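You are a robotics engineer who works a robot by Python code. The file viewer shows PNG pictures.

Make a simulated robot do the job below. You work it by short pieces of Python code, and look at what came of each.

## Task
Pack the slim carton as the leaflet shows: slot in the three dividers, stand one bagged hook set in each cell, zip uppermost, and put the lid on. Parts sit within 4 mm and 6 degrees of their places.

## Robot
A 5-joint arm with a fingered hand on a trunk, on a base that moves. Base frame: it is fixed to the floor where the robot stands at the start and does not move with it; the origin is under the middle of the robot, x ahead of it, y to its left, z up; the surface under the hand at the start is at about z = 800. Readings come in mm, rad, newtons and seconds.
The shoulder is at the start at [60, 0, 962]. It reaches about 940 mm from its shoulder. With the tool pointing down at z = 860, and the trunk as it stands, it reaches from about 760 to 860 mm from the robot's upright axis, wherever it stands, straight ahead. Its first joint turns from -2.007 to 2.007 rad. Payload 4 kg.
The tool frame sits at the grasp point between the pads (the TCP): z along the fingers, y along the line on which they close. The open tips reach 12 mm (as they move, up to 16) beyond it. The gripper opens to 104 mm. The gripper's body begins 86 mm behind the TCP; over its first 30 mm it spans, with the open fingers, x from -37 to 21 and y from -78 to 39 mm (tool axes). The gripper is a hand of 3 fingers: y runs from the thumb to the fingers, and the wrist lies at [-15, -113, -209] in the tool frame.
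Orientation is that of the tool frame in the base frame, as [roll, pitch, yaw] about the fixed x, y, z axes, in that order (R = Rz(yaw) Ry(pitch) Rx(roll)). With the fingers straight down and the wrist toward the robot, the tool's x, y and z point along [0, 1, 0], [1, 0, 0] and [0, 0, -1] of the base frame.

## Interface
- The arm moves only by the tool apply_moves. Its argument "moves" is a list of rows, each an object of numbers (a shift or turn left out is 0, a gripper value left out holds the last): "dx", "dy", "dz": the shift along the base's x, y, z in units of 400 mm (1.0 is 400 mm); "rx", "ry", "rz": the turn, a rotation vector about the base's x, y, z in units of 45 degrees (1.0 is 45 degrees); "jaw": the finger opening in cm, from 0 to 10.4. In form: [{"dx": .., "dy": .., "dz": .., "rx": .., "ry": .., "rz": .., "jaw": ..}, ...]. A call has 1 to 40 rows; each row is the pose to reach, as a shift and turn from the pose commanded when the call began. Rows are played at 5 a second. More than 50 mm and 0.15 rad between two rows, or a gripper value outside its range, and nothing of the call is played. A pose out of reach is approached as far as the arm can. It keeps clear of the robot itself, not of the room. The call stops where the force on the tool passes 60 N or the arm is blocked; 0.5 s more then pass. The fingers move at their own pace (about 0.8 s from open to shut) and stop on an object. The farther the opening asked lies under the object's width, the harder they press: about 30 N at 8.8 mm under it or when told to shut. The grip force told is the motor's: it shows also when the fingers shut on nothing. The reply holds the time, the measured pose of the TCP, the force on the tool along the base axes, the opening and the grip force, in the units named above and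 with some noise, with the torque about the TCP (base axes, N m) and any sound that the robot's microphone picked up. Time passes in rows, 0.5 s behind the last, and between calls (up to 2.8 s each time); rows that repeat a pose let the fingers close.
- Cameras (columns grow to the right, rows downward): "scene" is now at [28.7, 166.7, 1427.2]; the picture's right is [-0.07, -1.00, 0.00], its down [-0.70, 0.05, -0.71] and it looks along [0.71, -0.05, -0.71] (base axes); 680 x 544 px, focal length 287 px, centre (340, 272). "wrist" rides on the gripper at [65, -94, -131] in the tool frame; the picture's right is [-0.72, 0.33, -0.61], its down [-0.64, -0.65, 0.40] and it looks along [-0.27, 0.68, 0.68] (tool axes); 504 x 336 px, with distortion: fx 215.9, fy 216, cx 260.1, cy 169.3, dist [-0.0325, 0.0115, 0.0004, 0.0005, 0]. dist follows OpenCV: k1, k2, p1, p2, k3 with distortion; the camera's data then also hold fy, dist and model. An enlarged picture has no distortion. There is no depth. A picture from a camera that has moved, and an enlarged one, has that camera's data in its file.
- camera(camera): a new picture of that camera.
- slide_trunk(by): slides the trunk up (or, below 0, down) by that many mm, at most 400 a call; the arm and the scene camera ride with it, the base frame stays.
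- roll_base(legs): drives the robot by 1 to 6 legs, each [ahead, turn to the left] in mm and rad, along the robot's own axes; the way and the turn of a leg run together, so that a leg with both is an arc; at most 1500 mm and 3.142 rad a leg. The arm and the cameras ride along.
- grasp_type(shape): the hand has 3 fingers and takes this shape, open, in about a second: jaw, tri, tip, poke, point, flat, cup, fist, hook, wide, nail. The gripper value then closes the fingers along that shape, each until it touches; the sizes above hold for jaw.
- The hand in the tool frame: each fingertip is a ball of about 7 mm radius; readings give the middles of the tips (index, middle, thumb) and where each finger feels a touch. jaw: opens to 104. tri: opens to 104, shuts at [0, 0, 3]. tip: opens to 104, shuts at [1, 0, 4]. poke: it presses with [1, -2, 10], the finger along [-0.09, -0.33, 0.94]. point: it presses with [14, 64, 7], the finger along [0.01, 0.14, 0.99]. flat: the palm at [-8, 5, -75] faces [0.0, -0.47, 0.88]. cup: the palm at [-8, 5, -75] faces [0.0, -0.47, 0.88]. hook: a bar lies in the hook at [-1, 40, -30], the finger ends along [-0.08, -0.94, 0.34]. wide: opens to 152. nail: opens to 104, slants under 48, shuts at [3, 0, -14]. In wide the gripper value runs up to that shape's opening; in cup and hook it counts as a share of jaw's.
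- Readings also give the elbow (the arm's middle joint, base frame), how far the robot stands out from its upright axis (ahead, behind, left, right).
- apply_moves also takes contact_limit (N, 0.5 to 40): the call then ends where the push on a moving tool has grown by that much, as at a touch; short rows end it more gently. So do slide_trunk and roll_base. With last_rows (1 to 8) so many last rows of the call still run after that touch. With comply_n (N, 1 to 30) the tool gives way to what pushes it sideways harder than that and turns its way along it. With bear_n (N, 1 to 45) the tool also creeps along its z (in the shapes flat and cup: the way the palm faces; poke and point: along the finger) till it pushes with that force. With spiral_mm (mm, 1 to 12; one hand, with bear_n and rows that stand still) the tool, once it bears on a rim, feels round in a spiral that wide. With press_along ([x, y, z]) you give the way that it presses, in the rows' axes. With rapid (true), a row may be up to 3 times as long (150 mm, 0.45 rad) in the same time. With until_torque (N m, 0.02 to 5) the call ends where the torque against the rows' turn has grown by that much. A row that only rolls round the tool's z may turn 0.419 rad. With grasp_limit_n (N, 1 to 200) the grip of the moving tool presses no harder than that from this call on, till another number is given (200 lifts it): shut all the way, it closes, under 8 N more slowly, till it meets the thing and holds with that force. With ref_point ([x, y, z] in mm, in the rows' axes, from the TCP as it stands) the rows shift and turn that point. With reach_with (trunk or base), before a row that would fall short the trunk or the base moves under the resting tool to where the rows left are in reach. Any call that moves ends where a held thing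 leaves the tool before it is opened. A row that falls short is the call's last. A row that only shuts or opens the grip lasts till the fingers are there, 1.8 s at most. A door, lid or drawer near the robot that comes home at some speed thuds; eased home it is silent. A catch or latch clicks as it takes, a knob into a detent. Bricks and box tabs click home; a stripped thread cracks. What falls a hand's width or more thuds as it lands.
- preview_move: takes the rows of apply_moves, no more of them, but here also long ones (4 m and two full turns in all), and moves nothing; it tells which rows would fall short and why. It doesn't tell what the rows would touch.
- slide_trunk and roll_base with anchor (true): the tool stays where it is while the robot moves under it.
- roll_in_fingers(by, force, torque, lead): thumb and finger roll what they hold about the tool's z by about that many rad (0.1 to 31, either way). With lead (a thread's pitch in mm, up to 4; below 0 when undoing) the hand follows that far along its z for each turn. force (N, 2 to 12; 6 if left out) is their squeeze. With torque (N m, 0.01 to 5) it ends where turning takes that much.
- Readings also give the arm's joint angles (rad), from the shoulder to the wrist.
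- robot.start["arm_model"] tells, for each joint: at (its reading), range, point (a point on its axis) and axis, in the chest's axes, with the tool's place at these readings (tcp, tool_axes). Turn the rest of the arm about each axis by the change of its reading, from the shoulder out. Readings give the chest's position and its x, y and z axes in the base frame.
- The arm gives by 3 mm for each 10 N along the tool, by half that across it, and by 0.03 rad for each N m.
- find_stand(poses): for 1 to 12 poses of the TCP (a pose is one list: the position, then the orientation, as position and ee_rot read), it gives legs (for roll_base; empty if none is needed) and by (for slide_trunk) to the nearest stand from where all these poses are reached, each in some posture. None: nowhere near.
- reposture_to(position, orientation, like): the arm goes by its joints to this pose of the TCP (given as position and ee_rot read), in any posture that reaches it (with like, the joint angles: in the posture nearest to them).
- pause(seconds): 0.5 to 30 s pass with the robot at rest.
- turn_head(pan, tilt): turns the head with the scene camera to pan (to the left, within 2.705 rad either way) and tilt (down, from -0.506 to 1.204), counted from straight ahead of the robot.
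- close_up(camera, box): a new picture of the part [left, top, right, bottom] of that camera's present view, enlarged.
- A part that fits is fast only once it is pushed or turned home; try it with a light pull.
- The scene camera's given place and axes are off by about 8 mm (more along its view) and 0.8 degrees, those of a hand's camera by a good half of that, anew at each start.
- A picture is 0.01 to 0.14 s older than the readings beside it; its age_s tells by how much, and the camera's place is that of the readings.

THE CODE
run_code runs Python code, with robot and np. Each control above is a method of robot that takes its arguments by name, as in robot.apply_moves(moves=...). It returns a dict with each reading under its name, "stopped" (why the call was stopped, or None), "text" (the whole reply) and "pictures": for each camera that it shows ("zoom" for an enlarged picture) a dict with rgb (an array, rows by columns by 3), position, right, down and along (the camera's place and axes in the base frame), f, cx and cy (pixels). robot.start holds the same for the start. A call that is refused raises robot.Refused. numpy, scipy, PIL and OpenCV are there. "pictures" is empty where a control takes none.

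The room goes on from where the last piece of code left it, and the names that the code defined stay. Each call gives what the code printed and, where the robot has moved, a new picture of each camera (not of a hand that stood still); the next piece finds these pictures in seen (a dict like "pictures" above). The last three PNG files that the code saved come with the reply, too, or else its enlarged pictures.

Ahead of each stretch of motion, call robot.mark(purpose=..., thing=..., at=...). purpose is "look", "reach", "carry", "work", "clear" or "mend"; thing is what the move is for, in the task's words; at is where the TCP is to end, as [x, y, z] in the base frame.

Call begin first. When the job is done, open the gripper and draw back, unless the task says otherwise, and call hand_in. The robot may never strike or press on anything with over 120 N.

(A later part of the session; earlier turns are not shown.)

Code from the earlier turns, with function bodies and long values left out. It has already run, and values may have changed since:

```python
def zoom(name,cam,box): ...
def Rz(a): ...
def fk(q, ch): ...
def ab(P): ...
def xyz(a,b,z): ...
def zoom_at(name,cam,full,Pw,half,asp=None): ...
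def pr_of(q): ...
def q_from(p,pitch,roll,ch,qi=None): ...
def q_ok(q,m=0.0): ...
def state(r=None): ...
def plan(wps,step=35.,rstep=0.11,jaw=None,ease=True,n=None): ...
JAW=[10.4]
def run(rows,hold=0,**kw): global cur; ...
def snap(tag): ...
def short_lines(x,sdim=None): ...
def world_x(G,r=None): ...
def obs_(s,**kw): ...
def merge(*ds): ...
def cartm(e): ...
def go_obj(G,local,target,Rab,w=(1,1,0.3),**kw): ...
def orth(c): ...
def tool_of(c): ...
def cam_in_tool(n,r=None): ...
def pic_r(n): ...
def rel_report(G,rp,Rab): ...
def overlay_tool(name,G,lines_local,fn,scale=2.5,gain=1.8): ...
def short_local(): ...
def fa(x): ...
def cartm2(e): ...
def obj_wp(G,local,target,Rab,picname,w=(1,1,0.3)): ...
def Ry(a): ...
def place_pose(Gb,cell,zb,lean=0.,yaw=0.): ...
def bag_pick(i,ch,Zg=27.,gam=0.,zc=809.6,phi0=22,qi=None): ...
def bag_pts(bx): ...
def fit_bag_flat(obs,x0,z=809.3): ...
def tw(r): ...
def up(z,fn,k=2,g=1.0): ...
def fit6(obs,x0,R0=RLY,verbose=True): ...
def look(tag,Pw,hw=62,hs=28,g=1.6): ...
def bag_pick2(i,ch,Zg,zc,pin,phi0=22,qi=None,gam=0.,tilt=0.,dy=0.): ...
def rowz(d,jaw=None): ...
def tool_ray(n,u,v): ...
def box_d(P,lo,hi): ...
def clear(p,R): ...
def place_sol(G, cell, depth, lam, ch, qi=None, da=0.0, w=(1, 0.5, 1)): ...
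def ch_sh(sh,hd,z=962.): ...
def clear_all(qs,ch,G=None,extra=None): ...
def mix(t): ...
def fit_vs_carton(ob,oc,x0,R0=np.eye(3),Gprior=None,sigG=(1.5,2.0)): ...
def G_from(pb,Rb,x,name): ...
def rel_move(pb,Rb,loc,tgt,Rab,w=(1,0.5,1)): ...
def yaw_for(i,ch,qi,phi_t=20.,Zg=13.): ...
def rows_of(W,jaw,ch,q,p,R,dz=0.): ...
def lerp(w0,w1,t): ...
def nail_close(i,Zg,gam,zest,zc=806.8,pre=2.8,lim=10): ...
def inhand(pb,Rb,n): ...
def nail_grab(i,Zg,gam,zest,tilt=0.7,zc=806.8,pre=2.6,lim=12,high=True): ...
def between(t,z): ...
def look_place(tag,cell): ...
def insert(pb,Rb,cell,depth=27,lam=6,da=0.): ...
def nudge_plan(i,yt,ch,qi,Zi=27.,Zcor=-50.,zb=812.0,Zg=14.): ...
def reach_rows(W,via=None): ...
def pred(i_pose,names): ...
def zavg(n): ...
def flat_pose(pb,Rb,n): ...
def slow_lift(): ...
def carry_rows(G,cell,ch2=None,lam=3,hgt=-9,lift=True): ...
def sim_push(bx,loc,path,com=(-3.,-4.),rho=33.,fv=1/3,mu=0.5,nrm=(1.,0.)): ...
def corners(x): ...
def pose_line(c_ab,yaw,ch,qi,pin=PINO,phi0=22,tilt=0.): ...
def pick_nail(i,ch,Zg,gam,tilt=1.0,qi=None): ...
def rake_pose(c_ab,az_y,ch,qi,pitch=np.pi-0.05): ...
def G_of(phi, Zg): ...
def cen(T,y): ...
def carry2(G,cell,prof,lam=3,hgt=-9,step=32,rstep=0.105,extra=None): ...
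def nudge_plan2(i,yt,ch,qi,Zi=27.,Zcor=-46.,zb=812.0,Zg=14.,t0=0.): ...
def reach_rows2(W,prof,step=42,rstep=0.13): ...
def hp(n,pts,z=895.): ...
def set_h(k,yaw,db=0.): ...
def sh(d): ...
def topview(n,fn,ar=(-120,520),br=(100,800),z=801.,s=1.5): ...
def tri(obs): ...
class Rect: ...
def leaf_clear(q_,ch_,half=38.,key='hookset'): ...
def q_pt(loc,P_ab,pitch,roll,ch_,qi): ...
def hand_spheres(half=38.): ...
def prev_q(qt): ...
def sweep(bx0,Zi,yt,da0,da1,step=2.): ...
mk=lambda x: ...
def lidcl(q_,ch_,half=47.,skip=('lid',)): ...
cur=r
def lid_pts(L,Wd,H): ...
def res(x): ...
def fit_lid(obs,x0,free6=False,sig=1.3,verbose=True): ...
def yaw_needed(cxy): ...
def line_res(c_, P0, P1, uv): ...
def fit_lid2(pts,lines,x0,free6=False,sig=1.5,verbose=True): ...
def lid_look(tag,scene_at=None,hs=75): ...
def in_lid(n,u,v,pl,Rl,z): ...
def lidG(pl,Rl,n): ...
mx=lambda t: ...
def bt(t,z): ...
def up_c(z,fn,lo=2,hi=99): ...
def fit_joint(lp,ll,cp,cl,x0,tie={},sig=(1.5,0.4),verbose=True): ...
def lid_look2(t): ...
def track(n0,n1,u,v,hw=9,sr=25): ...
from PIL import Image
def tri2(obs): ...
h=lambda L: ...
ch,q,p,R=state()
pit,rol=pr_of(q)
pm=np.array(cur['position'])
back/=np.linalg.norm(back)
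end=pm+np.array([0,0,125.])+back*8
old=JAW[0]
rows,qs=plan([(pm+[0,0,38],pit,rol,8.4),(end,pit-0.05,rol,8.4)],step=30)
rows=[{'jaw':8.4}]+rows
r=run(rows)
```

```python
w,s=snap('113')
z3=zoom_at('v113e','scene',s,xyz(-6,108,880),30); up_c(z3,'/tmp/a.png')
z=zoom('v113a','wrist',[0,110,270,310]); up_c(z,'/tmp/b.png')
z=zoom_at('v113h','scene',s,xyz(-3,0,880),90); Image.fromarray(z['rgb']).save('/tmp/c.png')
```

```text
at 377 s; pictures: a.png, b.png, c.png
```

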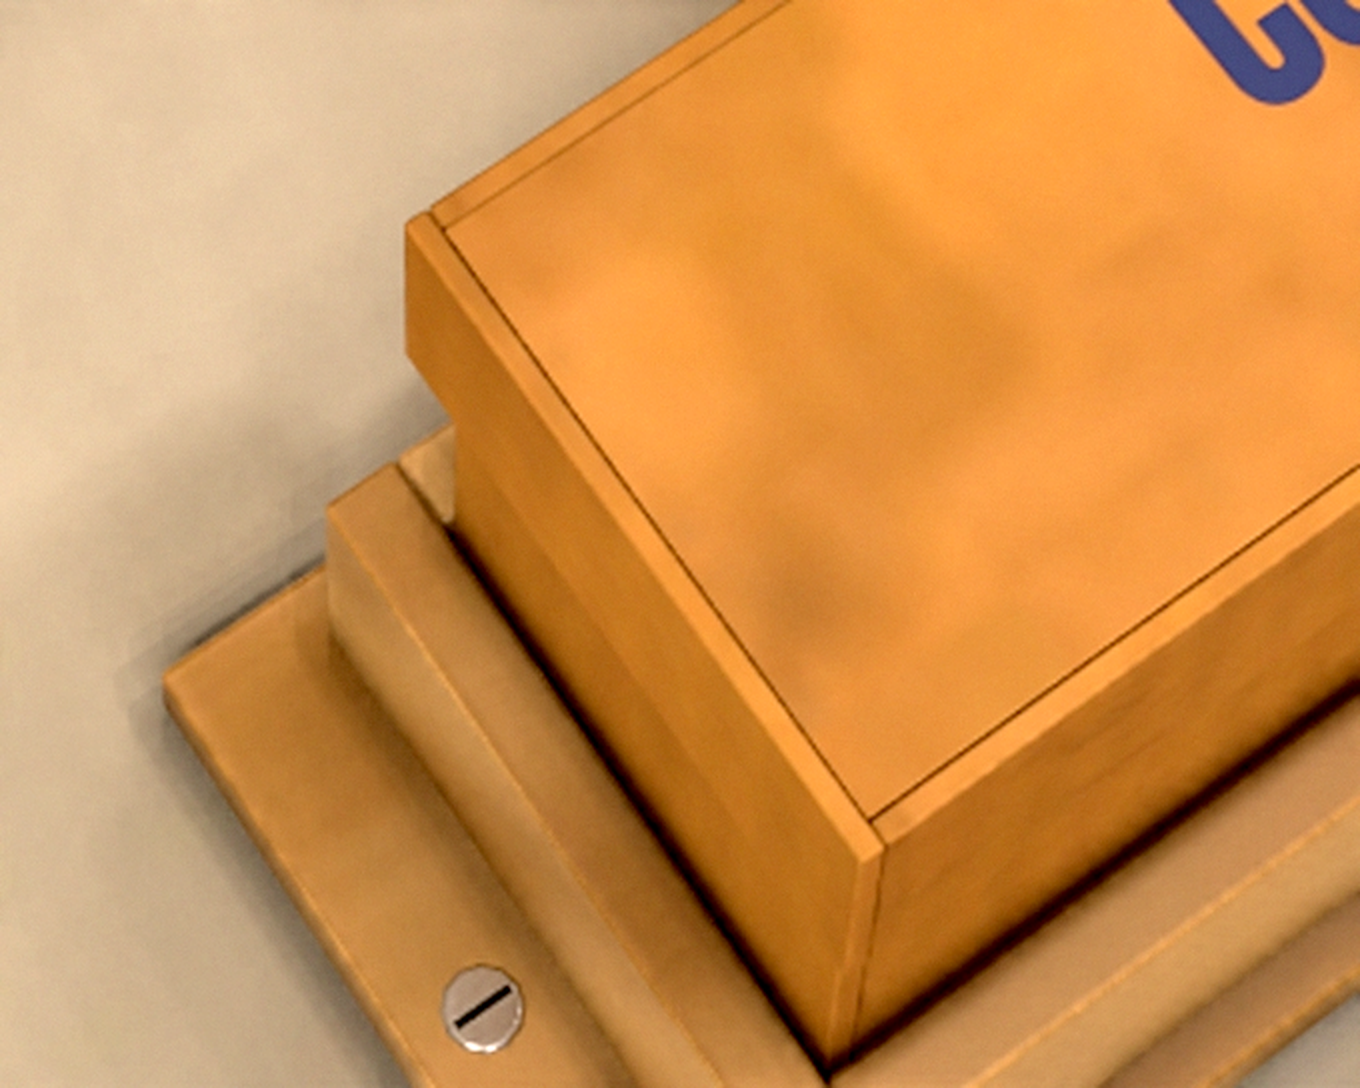

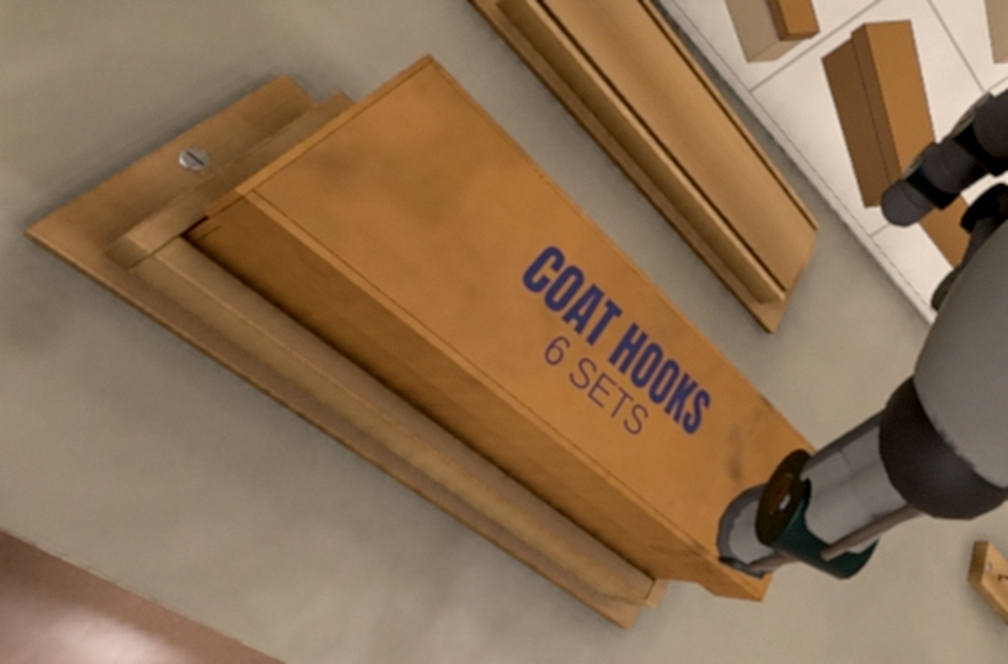

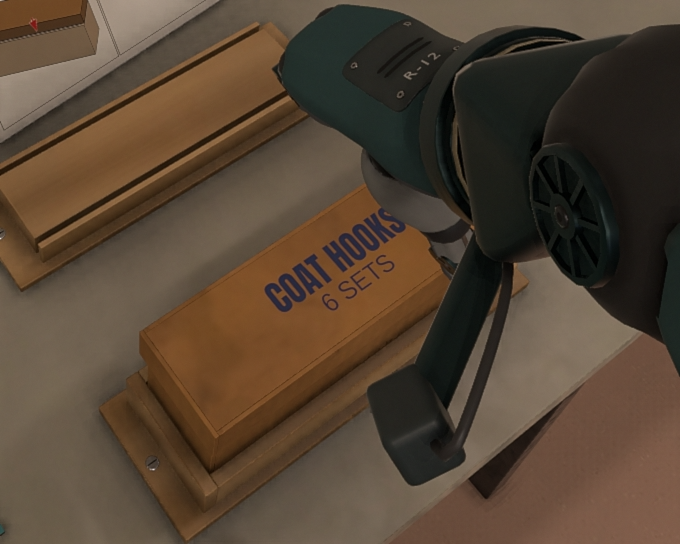

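Request:
hand_in()

```text
Handed in.
```

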